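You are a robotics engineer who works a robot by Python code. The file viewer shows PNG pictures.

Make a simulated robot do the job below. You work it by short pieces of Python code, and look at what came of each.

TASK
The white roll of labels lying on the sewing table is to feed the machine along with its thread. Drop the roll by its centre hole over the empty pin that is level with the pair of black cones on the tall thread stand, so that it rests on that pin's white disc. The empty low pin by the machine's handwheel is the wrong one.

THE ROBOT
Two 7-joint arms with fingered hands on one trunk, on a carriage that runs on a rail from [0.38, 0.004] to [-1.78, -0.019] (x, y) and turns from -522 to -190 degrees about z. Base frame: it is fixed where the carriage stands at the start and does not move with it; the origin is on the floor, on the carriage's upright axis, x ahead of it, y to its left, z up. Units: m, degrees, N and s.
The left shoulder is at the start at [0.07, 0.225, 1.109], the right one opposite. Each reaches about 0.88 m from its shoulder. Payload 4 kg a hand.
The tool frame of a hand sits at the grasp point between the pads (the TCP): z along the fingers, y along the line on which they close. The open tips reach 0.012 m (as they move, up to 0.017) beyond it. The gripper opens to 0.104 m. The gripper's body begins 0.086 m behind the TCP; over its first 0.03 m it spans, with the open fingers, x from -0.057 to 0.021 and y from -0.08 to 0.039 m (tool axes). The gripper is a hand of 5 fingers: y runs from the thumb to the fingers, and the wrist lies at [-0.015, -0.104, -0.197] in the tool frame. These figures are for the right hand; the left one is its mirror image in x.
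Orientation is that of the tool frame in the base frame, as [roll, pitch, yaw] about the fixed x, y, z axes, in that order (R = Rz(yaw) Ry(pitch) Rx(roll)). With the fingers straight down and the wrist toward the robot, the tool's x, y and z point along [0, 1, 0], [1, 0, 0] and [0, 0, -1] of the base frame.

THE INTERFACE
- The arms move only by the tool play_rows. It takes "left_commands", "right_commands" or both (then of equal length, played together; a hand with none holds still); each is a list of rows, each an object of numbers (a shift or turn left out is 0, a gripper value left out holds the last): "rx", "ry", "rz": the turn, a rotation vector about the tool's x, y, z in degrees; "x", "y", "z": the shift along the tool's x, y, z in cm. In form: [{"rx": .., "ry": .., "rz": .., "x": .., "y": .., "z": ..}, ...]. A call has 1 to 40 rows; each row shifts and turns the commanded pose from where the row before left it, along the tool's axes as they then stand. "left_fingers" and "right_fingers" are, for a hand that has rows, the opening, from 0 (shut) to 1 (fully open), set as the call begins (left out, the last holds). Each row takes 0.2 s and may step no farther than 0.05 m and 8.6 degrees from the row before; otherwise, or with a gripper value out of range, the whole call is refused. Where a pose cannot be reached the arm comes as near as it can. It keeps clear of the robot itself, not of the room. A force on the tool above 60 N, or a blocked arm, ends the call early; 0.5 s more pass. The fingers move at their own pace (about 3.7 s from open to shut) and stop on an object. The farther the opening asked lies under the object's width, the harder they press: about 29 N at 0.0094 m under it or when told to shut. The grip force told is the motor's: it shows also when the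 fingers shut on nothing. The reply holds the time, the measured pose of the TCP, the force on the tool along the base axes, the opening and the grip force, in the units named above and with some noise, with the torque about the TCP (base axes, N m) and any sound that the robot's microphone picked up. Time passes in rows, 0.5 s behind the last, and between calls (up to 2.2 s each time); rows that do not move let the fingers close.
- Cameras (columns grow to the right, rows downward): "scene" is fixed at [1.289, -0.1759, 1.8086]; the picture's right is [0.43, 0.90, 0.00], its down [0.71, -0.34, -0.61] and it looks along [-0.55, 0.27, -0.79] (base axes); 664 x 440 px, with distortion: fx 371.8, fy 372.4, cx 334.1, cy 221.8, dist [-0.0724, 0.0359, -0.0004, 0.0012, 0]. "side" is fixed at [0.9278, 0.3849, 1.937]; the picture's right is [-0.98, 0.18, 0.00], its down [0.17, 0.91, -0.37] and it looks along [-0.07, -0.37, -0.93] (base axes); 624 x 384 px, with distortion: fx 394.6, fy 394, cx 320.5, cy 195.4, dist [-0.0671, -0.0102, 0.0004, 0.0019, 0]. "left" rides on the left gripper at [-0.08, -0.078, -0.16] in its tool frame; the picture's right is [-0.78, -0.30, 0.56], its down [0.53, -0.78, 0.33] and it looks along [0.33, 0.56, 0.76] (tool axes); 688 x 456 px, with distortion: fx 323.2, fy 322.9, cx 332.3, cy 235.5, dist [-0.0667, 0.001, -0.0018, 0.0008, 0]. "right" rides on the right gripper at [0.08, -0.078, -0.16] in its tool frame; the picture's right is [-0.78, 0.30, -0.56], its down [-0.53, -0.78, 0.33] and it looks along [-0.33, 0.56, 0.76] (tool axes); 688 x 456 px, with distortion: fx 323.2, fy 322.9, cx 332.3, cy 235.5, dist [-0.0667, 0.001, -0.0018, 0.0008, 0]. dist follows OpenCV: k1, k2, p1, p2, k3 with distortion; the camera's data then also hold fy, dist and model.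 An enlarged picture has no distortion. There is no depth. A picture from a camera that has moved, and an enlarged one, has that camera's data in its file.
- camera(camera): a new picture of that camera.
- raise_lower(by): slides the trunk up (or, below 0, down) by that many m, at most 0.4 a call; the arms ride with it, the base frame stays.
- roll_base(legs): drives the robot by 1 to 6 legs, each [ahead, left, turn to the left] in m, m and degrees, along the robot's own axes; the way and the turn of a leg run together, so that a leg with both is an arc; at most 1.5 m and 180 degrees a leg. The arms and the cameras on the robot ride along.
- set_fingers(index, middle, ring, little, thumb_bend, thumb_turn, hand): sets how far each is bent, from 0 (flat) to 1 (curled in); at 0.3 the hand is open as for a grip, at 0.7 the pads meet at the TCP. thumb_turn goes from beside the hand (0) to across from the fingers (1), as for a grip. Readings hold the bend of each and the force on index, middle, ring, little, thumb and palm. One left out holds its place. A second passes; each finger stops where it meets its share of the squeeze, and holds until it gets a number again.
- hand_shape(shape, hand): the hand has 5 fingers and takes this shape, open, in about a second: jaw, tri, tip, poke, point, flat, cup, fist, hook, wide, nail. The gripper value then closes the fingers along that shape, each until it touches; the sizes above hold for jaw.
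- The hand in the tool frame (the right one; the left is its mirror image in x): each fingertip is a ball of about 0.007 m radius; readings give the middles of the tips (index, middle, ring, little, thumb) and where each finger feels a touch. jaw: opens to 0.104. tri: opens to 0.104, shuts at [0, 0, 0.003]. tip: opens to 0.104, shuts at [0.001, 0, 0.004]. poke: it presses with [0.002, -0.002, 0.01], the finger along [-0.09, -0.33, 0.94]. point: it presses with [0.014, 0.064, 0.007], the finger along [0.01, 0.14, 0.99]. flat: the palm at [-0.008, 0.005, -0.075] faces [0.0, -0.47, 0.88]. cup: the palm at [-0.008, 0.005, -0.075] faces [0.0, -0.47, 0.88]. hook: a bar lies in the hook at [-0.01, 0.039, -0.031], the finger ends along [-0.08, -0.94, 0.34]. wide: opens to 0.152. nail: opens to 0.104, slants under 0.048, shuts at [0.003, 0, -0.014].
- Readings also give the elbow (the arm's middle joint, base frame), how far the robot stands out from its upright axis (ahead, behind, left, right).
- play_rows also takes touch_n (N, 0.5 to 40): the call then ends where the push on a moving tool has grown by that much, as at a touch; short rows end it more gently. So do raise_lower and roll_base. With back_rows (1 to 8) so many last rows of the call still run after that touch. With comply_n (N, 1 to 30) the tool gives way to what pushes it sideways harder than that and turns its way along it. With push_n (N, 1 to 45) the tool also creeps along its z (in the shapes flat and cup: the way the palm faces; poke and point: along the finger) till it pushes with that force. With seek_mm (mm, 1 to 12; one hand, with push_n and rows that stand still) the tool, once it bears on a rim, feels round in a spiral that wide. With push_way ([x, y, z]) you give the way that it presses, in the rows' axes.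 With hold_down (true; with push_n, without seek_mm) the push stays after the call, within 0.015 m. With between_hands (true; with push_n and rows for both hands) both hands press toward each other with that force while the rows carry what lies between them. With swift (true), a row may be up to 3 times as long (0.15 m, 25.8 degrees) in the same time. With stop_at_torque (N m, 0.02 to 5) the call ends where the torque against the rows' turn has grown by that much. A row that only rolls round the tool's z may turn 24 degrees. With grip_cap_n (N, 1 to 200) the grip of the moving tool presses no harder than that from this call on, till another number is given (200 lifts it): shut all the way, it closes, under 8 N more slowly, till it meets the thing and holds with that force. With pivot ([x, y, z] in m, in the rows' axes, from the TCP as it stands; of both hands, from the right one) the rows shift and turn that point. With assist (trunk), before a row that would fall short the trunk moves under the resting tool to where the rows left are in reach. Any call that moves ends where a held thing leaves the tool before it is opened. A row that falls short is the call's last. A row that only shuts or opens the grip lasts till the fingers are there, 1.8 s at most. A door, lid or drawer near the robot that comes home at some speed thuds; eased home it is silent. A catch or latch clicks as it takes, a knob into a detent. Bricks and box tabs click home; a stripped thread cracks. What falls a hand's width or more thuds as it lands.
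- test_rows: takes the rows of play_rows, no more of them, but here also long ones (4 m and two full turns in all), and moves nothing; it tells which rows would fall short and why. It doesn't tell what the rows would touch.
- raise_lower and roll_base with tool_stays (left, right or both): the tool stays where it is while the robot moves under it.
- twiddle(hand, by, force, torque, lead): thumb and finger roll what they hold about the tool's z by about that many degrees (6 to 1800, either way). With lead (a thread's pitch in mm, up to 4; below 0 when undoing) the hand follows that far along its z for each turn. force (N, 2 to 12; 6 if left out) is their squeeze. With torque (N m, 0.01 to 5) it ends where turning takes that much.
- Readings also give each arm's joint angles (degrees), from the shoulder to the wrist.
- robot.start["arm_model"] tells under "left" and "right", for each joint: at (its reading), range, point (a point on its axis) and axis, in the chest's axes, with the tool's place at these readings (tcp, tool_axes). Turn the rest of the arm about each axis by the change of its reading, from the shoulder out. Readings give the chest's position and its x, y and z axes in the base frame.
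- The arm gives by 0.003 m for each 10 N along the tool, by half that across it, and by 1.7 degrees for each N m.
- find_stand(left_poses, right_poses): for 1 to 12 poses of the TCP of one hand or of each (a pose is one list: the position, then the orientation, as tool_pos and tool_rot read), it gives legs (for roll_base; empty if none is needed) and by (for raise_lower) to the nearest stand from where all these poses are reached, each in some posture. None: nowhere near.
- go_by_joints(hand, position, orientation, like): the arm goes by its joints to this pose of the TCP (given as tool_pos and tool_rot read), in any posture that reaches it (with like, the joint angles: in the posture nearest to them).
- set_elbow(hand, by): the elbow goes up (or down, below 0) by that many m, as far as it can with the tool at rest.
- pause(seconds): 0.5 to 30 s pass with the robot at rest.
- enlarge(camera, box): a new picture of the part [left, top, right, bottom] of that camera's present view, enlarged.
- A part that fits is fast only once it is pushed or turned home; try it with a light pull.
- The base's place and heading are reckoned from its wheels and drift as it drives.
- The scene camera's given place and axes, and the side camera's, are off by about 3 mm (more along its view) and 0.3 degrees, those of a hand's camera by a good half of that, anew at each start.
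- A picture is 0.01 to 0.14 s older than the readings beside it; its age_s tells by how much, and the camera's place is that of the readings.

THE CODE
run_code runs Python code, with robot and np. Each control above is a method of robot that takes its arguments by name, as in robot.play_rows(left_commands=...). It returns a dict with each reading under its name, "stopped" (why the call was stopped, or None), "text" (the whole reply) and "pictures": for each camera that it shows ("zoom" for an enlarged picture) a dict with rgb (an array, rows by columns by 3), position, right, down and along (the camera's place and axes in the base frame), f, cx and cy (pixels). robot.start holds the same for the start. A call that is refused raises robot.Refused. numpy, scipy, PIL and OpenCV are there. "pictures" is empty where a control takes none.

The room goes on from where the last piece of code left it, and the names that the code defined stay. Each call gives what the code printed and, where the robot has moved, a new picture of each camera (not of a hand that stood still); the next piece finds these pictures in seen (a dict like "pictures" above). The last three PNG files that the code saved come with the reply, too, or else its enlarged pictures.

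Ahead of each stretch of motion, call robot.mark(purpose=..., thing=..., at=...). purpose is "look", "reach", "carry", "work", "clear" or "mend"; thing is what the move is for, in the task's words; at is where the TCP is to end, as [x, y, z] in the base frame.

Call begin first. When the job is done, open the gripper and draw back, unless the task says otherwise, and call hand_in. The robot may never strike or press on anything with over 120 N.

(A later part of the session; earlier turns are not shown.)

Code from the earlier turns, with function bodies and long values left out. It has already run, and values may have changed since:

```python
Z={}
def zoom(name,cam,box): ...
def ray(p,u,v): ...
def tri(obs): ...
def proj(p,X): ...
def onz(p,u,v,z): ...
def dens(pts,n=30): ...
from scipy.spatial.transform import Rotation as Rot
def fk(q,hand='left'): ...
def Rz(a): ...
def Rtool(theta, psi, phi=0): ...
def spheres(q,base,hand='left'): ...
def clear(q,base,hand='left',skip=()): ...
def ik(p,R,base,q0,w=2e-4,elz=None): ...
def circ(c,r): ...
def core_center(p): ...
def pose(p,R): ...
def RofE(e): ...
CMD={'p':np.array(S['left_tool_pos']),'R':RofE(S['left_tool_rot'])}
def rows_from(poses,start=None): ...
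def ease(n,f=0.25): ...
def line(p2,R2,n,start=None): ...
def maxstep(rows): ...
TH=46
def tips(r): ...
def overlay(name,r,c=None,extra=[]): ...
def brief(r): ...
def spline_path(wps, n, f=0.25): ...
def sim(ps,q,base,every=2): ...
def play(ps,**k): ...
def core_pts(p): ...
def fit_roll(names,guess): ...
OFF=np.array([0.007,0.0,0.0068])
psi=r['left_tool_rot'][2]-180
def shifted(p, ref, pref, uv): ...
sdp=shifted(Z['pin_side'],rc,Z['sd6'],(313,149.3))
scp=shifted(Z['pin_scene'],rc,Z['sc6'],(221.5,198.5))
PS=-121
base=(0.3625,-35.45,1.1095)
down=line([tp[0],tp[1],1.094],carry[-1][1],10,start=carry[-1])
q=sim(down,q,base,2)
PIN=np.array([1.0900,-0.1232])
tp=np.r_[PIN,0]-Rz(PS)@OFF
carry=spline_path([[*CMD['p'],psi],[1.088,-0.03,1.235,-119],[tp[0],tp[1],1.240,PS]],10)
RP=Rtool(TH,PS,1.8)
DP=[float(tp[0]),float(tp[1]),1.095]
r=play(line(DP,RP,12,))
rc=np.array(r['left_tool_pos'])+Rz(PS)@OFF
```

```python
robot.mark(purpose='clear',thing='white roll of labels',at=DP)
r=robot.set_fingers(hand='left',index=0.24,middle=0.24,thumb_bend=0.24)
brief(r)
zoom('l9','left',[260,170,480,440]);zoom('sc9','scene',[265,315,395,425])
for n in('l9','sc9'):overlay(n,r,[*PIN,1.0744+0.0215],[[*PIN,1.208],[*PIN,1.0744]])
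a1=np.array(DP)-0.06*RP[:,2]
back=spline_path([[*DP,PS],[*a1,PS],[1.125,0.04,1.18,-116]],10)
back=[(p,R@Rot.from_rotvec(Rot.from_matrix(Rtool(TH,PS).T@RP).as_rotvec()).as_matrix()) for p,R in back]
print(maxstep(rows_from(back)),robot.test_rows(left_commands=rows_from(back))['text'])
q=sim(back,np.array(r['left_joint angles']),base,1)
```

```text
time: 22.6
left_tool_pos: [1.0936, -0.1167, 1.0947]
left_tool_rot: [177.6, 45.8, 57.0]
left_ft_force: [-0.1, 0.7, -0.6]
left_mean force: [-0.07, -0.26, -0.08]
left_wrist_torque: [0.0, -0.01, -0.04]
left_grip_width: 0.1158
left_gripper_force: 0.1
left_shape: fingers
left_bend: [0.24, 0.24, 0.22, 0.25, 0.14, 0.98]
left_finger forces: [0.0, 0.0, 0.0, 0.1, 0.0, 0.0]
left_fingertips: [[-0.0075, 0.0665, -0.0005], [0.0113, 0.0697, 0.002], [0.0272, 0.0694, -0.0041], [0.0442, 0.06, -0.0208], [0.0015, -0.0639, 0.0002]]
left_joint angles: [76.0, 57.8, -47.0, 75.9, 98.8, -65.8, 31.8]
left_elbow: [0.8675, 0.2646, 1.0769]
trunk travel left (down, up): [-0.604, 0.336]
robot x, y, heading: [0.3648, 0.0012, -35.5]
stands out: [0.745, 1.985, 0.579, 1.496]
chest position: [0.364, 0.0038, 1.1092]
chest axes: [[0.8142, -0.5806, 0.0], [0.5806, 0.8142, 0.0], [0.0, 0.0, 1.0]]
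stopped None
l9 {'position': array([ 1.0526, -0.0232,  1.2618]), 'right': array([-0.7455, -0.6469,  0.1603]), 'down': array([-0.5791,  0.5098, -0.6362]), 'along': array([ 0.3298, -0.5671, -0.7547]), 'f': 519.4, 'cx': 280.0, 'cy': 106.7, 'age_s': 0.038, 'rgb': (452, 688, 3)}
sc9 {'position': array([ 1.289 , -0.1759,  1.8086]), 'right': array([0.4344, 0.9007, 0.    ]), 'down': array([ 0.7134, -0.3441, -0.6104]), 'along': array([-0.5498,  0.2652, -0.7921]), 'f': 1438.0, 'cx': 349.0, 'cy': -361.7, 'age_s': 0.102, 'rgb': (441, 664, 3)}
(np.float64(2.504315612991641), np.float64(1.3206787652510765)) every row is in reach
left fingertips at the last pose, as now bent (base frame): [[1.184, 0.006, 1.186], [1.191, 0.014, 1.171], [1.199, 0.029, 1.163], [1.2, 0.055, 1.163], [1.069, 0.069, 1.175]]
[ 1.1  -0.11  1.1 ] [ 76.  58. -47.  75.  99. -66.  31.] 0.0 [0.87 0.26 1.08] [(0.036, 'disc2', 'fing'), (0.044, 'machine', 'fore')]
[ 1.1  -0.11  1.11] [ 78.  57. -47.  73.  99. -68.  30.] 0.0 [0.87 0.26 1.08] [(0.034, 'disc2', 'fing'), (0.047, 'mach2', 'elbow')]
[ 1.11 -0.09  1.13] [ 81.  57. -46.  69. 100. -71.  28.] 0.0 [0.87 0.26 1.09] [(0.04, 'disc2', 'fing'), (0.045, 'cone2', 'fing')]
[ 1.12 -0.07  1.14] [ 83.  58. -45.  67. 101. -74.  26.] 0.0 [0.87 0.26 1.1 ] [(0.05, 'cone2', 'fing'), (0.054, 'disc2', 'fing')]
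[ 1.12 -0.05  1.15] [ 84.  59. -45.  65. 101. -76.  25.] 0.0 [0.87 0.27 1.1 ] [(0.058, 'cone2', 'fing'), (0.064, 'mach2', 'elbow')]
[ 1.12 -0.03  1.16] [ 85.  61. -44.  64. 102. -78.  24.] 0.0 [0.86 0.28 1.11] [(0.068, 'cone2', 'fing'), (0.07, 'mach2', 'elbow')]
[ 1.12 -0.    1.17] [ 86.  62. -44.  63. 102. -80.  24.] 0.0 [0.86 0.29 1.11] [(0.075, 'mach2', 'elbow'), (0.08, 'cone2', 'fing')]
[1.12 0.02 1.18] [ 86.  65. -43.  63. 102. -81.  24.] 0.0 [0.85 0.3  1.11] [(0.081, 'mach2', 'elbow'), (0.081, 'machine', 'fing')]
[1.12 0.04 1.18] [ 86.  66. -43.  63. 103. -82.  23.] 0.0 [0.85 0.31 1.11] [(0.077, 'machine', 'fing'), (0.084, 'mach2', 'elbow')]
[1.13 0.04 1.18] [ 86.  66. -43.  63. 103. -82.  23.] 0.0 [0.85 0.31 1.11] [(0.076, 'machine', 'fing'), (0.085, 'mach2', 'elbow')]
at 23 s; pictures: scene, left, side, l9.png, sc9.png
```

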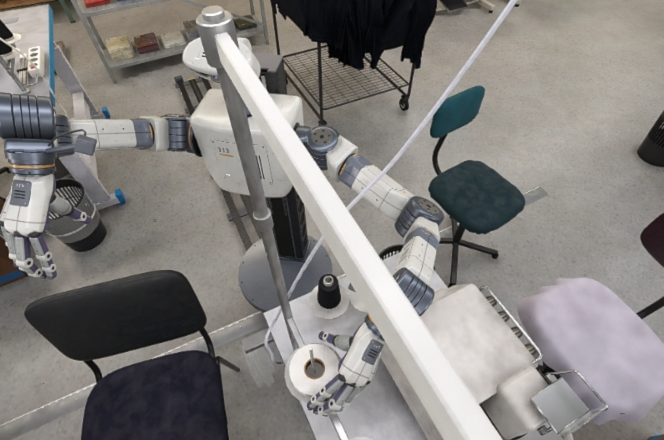

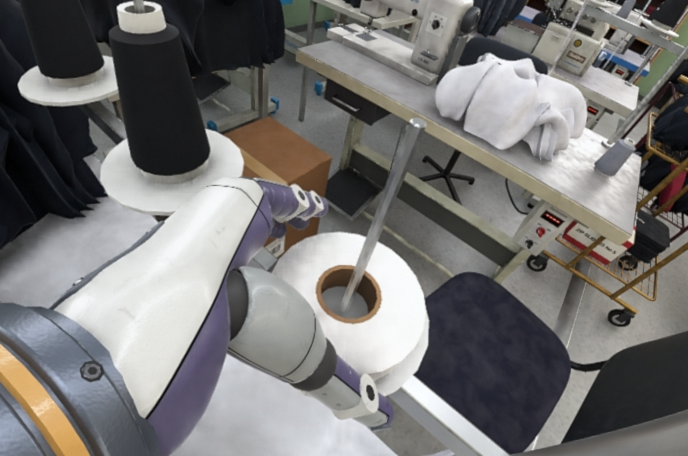

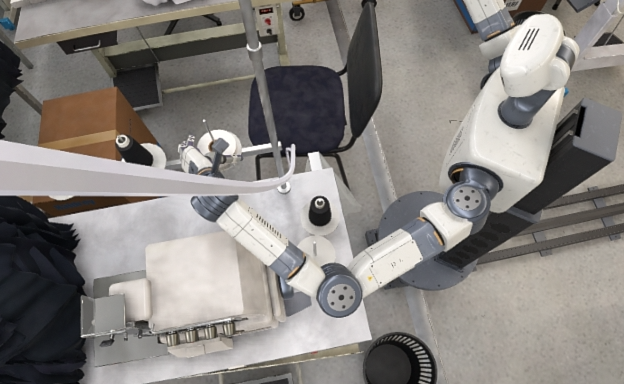

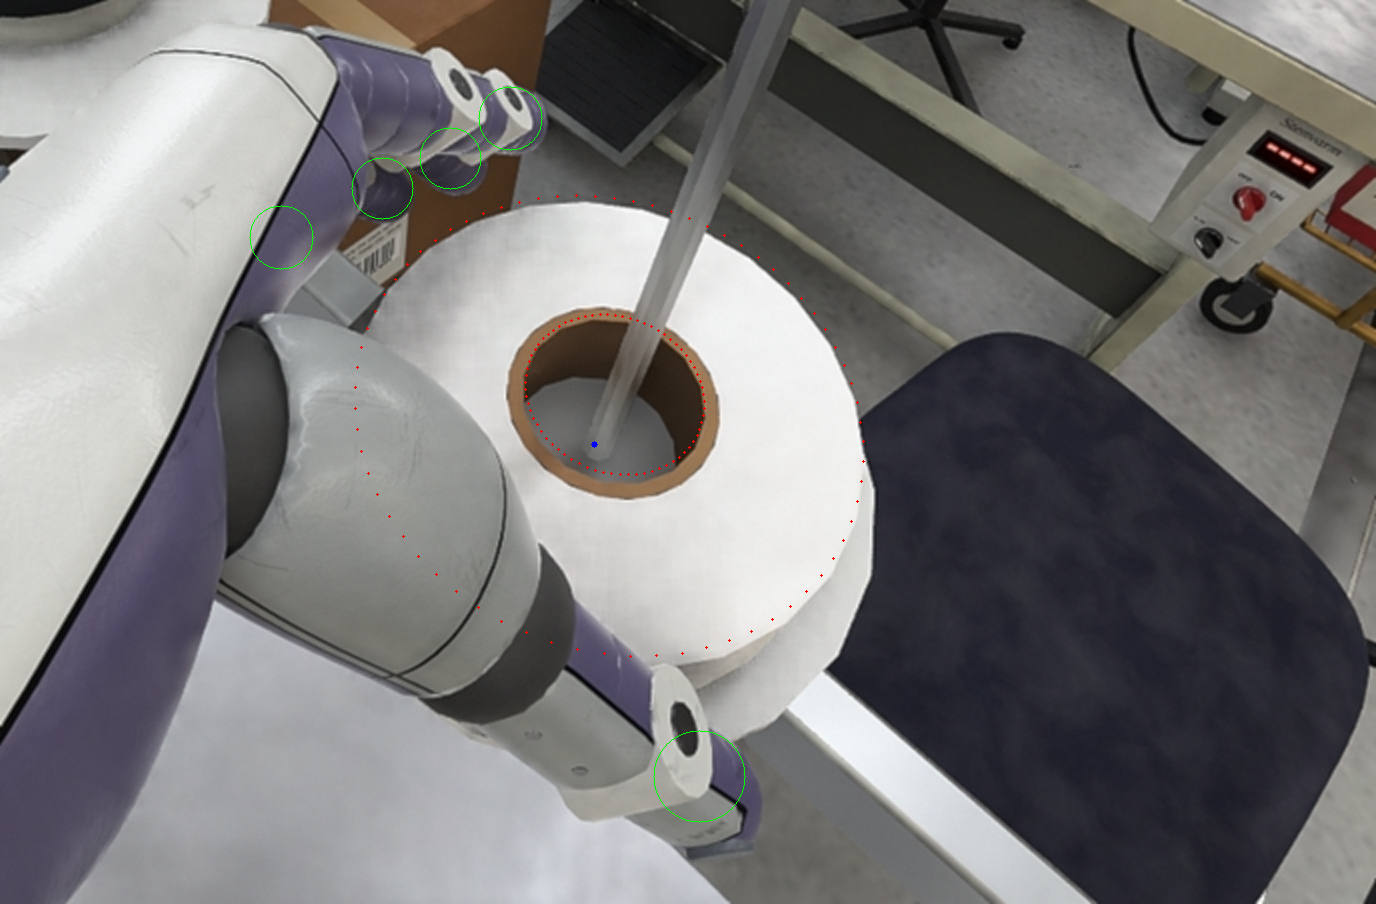

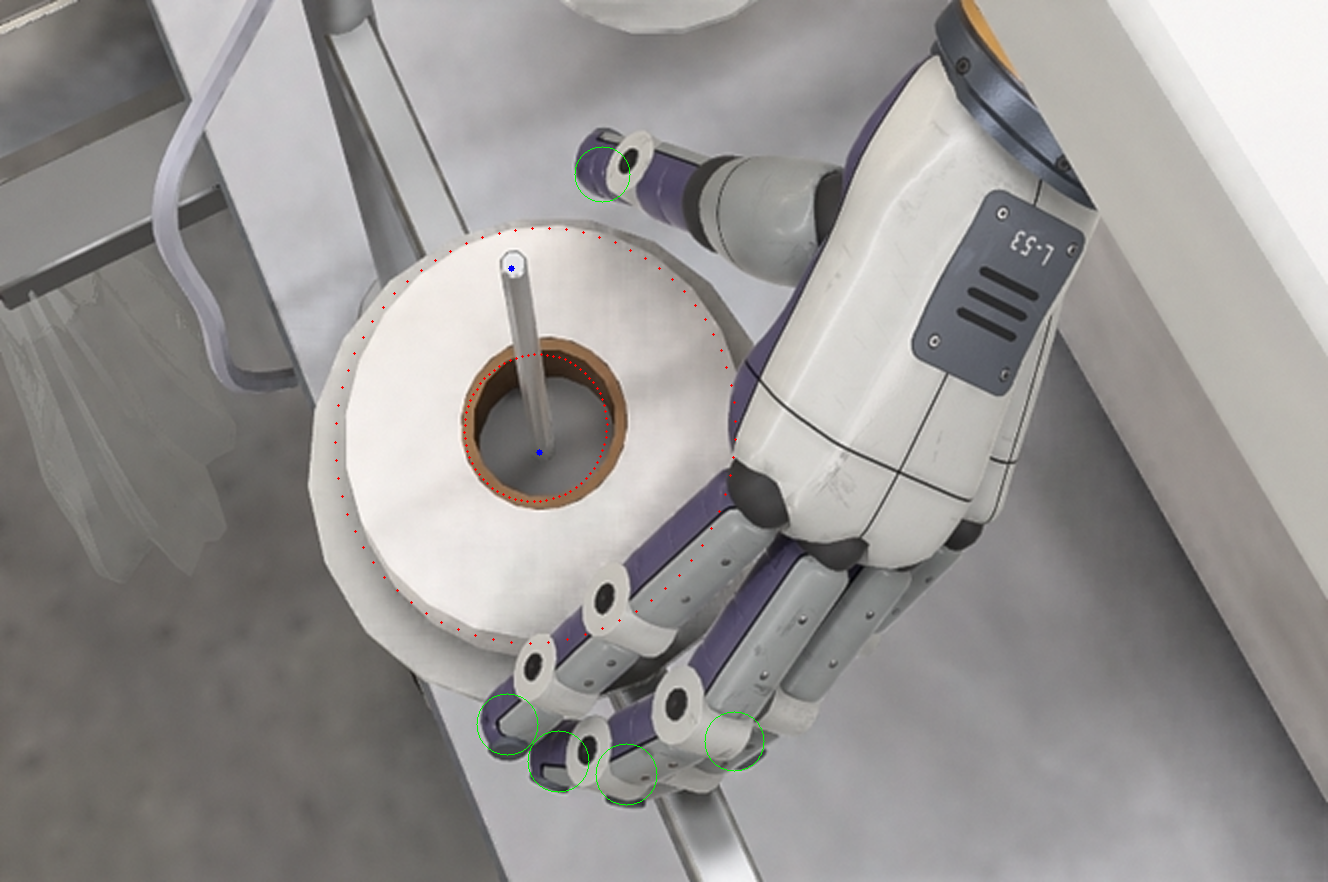

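```python
back=spline_path([[*DP,PS],[*a1,PS],[1.12,0.08,1.185,-114]],10)
back=[(p,R@(Rtool(TH,PS).T@RP)) for p,R in back]
assert 'every row is in reach' in robot.test_rows(left_commands=rows_from(back))['text']
robot.mark(purpose='clear',thing='white roll of labels',at=[1.12,0.08,1.185])
r=play(back)
zoom('l10','left',[260,30,600,330]);zoom('sc10','scene',[260,320,380,420]);zoom('sd10','side',[100,100,300,200])
```

```text
time: 25.0
left_tool_pos: [1.1217, 0.0786, 1.184]
left_tool_rot: [177.4, 46.0, 64.2]
left_ft_force: [-0.3, 0.9, 0.4]
left_wrist_torque: [0.0, 0.01, -0.04]
left_grip_width: 0.1161
left_gripper_force: 0.0
left_shape: fingers
left_bend: [0.24, 0.24, 0.22, 0.23, 0.22, 0.98]
left_finger forces: [0.0, 0.0, 0.0, 0.0, 0.1, 0.0]
left_fingertips: [[-0.0075, 0.0665, -0.0005], [0.0113, 0.0697, 0.002], [0.0272, 0.0694, -0.0041], [0.0451, 0.0611, -0.0218], [0.0015, -0.0639, 0.0002]]
left_joint angles: [85.4, 71.1, -41.5, 64.8, 104.3, -82.9, 23.2]
left_elbow: [0.8378, 0.3355, 1.1149]
left joints allow a turn about the tool's z of: [60.0, -80.0]
trunk travel left (down, up): [-0.604, 0.336]
robot x, y, heading: [0.3648, 0.0012, -35.5]
stands out: [0.659, 1.984, 0.686, 1.496]
chest position: [0.3654, 0.0037, 1.1093]
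chest axes: [[0.8142, -0.5806, 0.0], [0.5806, 0.8142, 0.0], [0.0, 0.0, 1.0]]
stopped None
err [ 0.0017 -0.0014 -0.001 ] [-0.03  0.01  0.07]
l10 {'position': array([1.0674, 0.1689, 1.3503]), 'right': array([-0.657 , -0.736 ,  0.1636]), 'down': array([-0.6383,  0.4275, -0.6402]), 'along': array([ 0.4013, -0.525 , -0.7506]), 'f': 451.7, 'cx': 193.0, 'cy': 311.2, 'age_s': 0.028, 'rgb': (452, 688, 3)}
sc10 {'position': array([ 1.289 , -0.1759,  1.8086]), 'right': array([0.4344, 0.9007, 0.    ]), 'down': array([ 0.7134, -0.3441, -0.6104]), 'along': array([-0.5498,  0.2652, -0.7921]), 'f': 1580.2, 'cx': 394.0, 'cy': -418.9, 'age_s': 0.092, 'rgb': (441, 664, 3)}
sd10 {'position': array([0.9278, 0.3849, 1.937 ]), 'right': array([-0.9831,  0.1828,  0.    ]), 'down': array([ 0.1698,  0.9128, -0.3714]), 'along': array([-0.0679, -0.3651, -0.9285]), 'f': 1188.2, 'cx': 685.7, 'cy': 332.3, 'age_s': 0.094, 'rgb': (382, 624, 3)}
at 25 s; pictures: scene, left, side, l10.png, sc10.png, sd10.png
```

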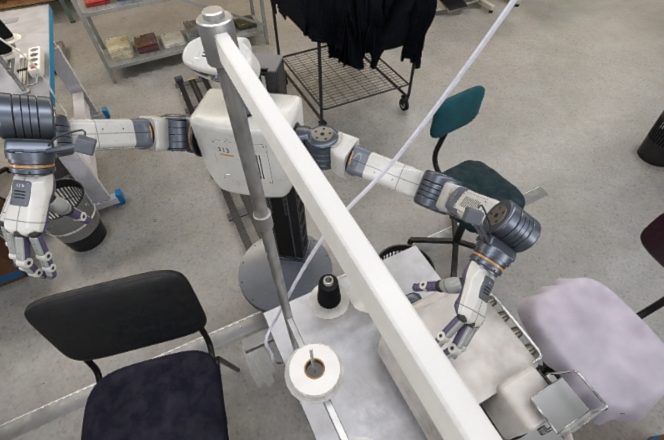

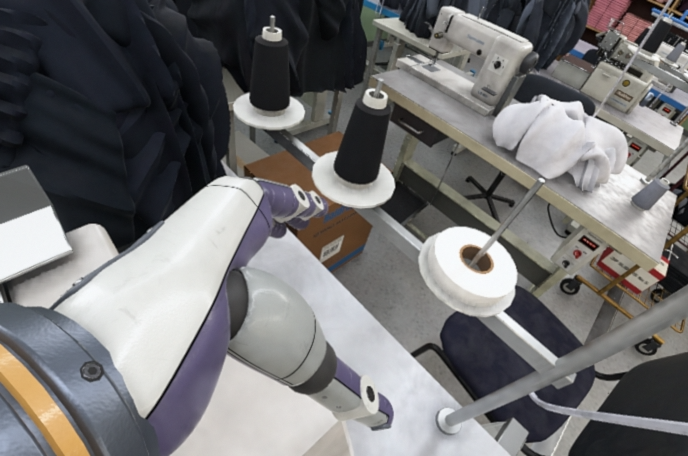

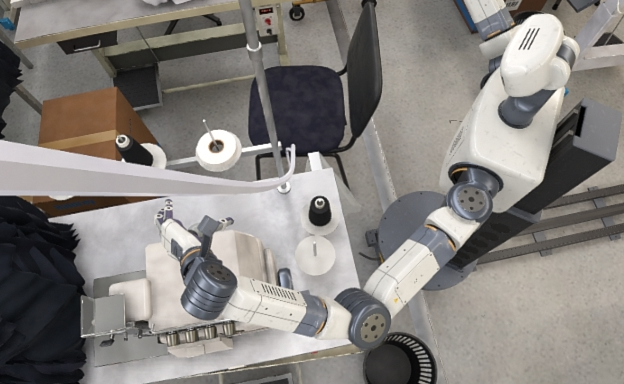

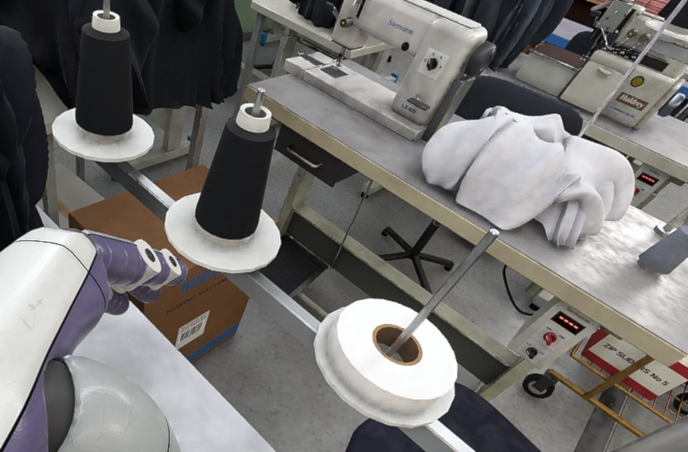

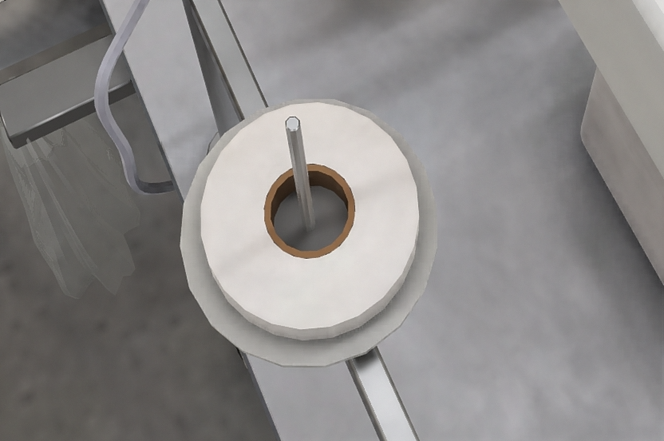

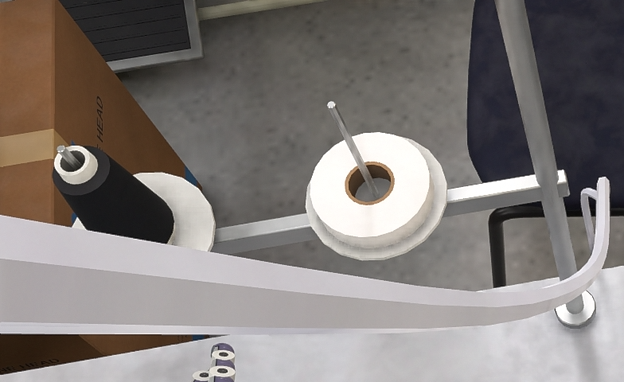

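Request:
hand_in()

```text
Handed in.
```

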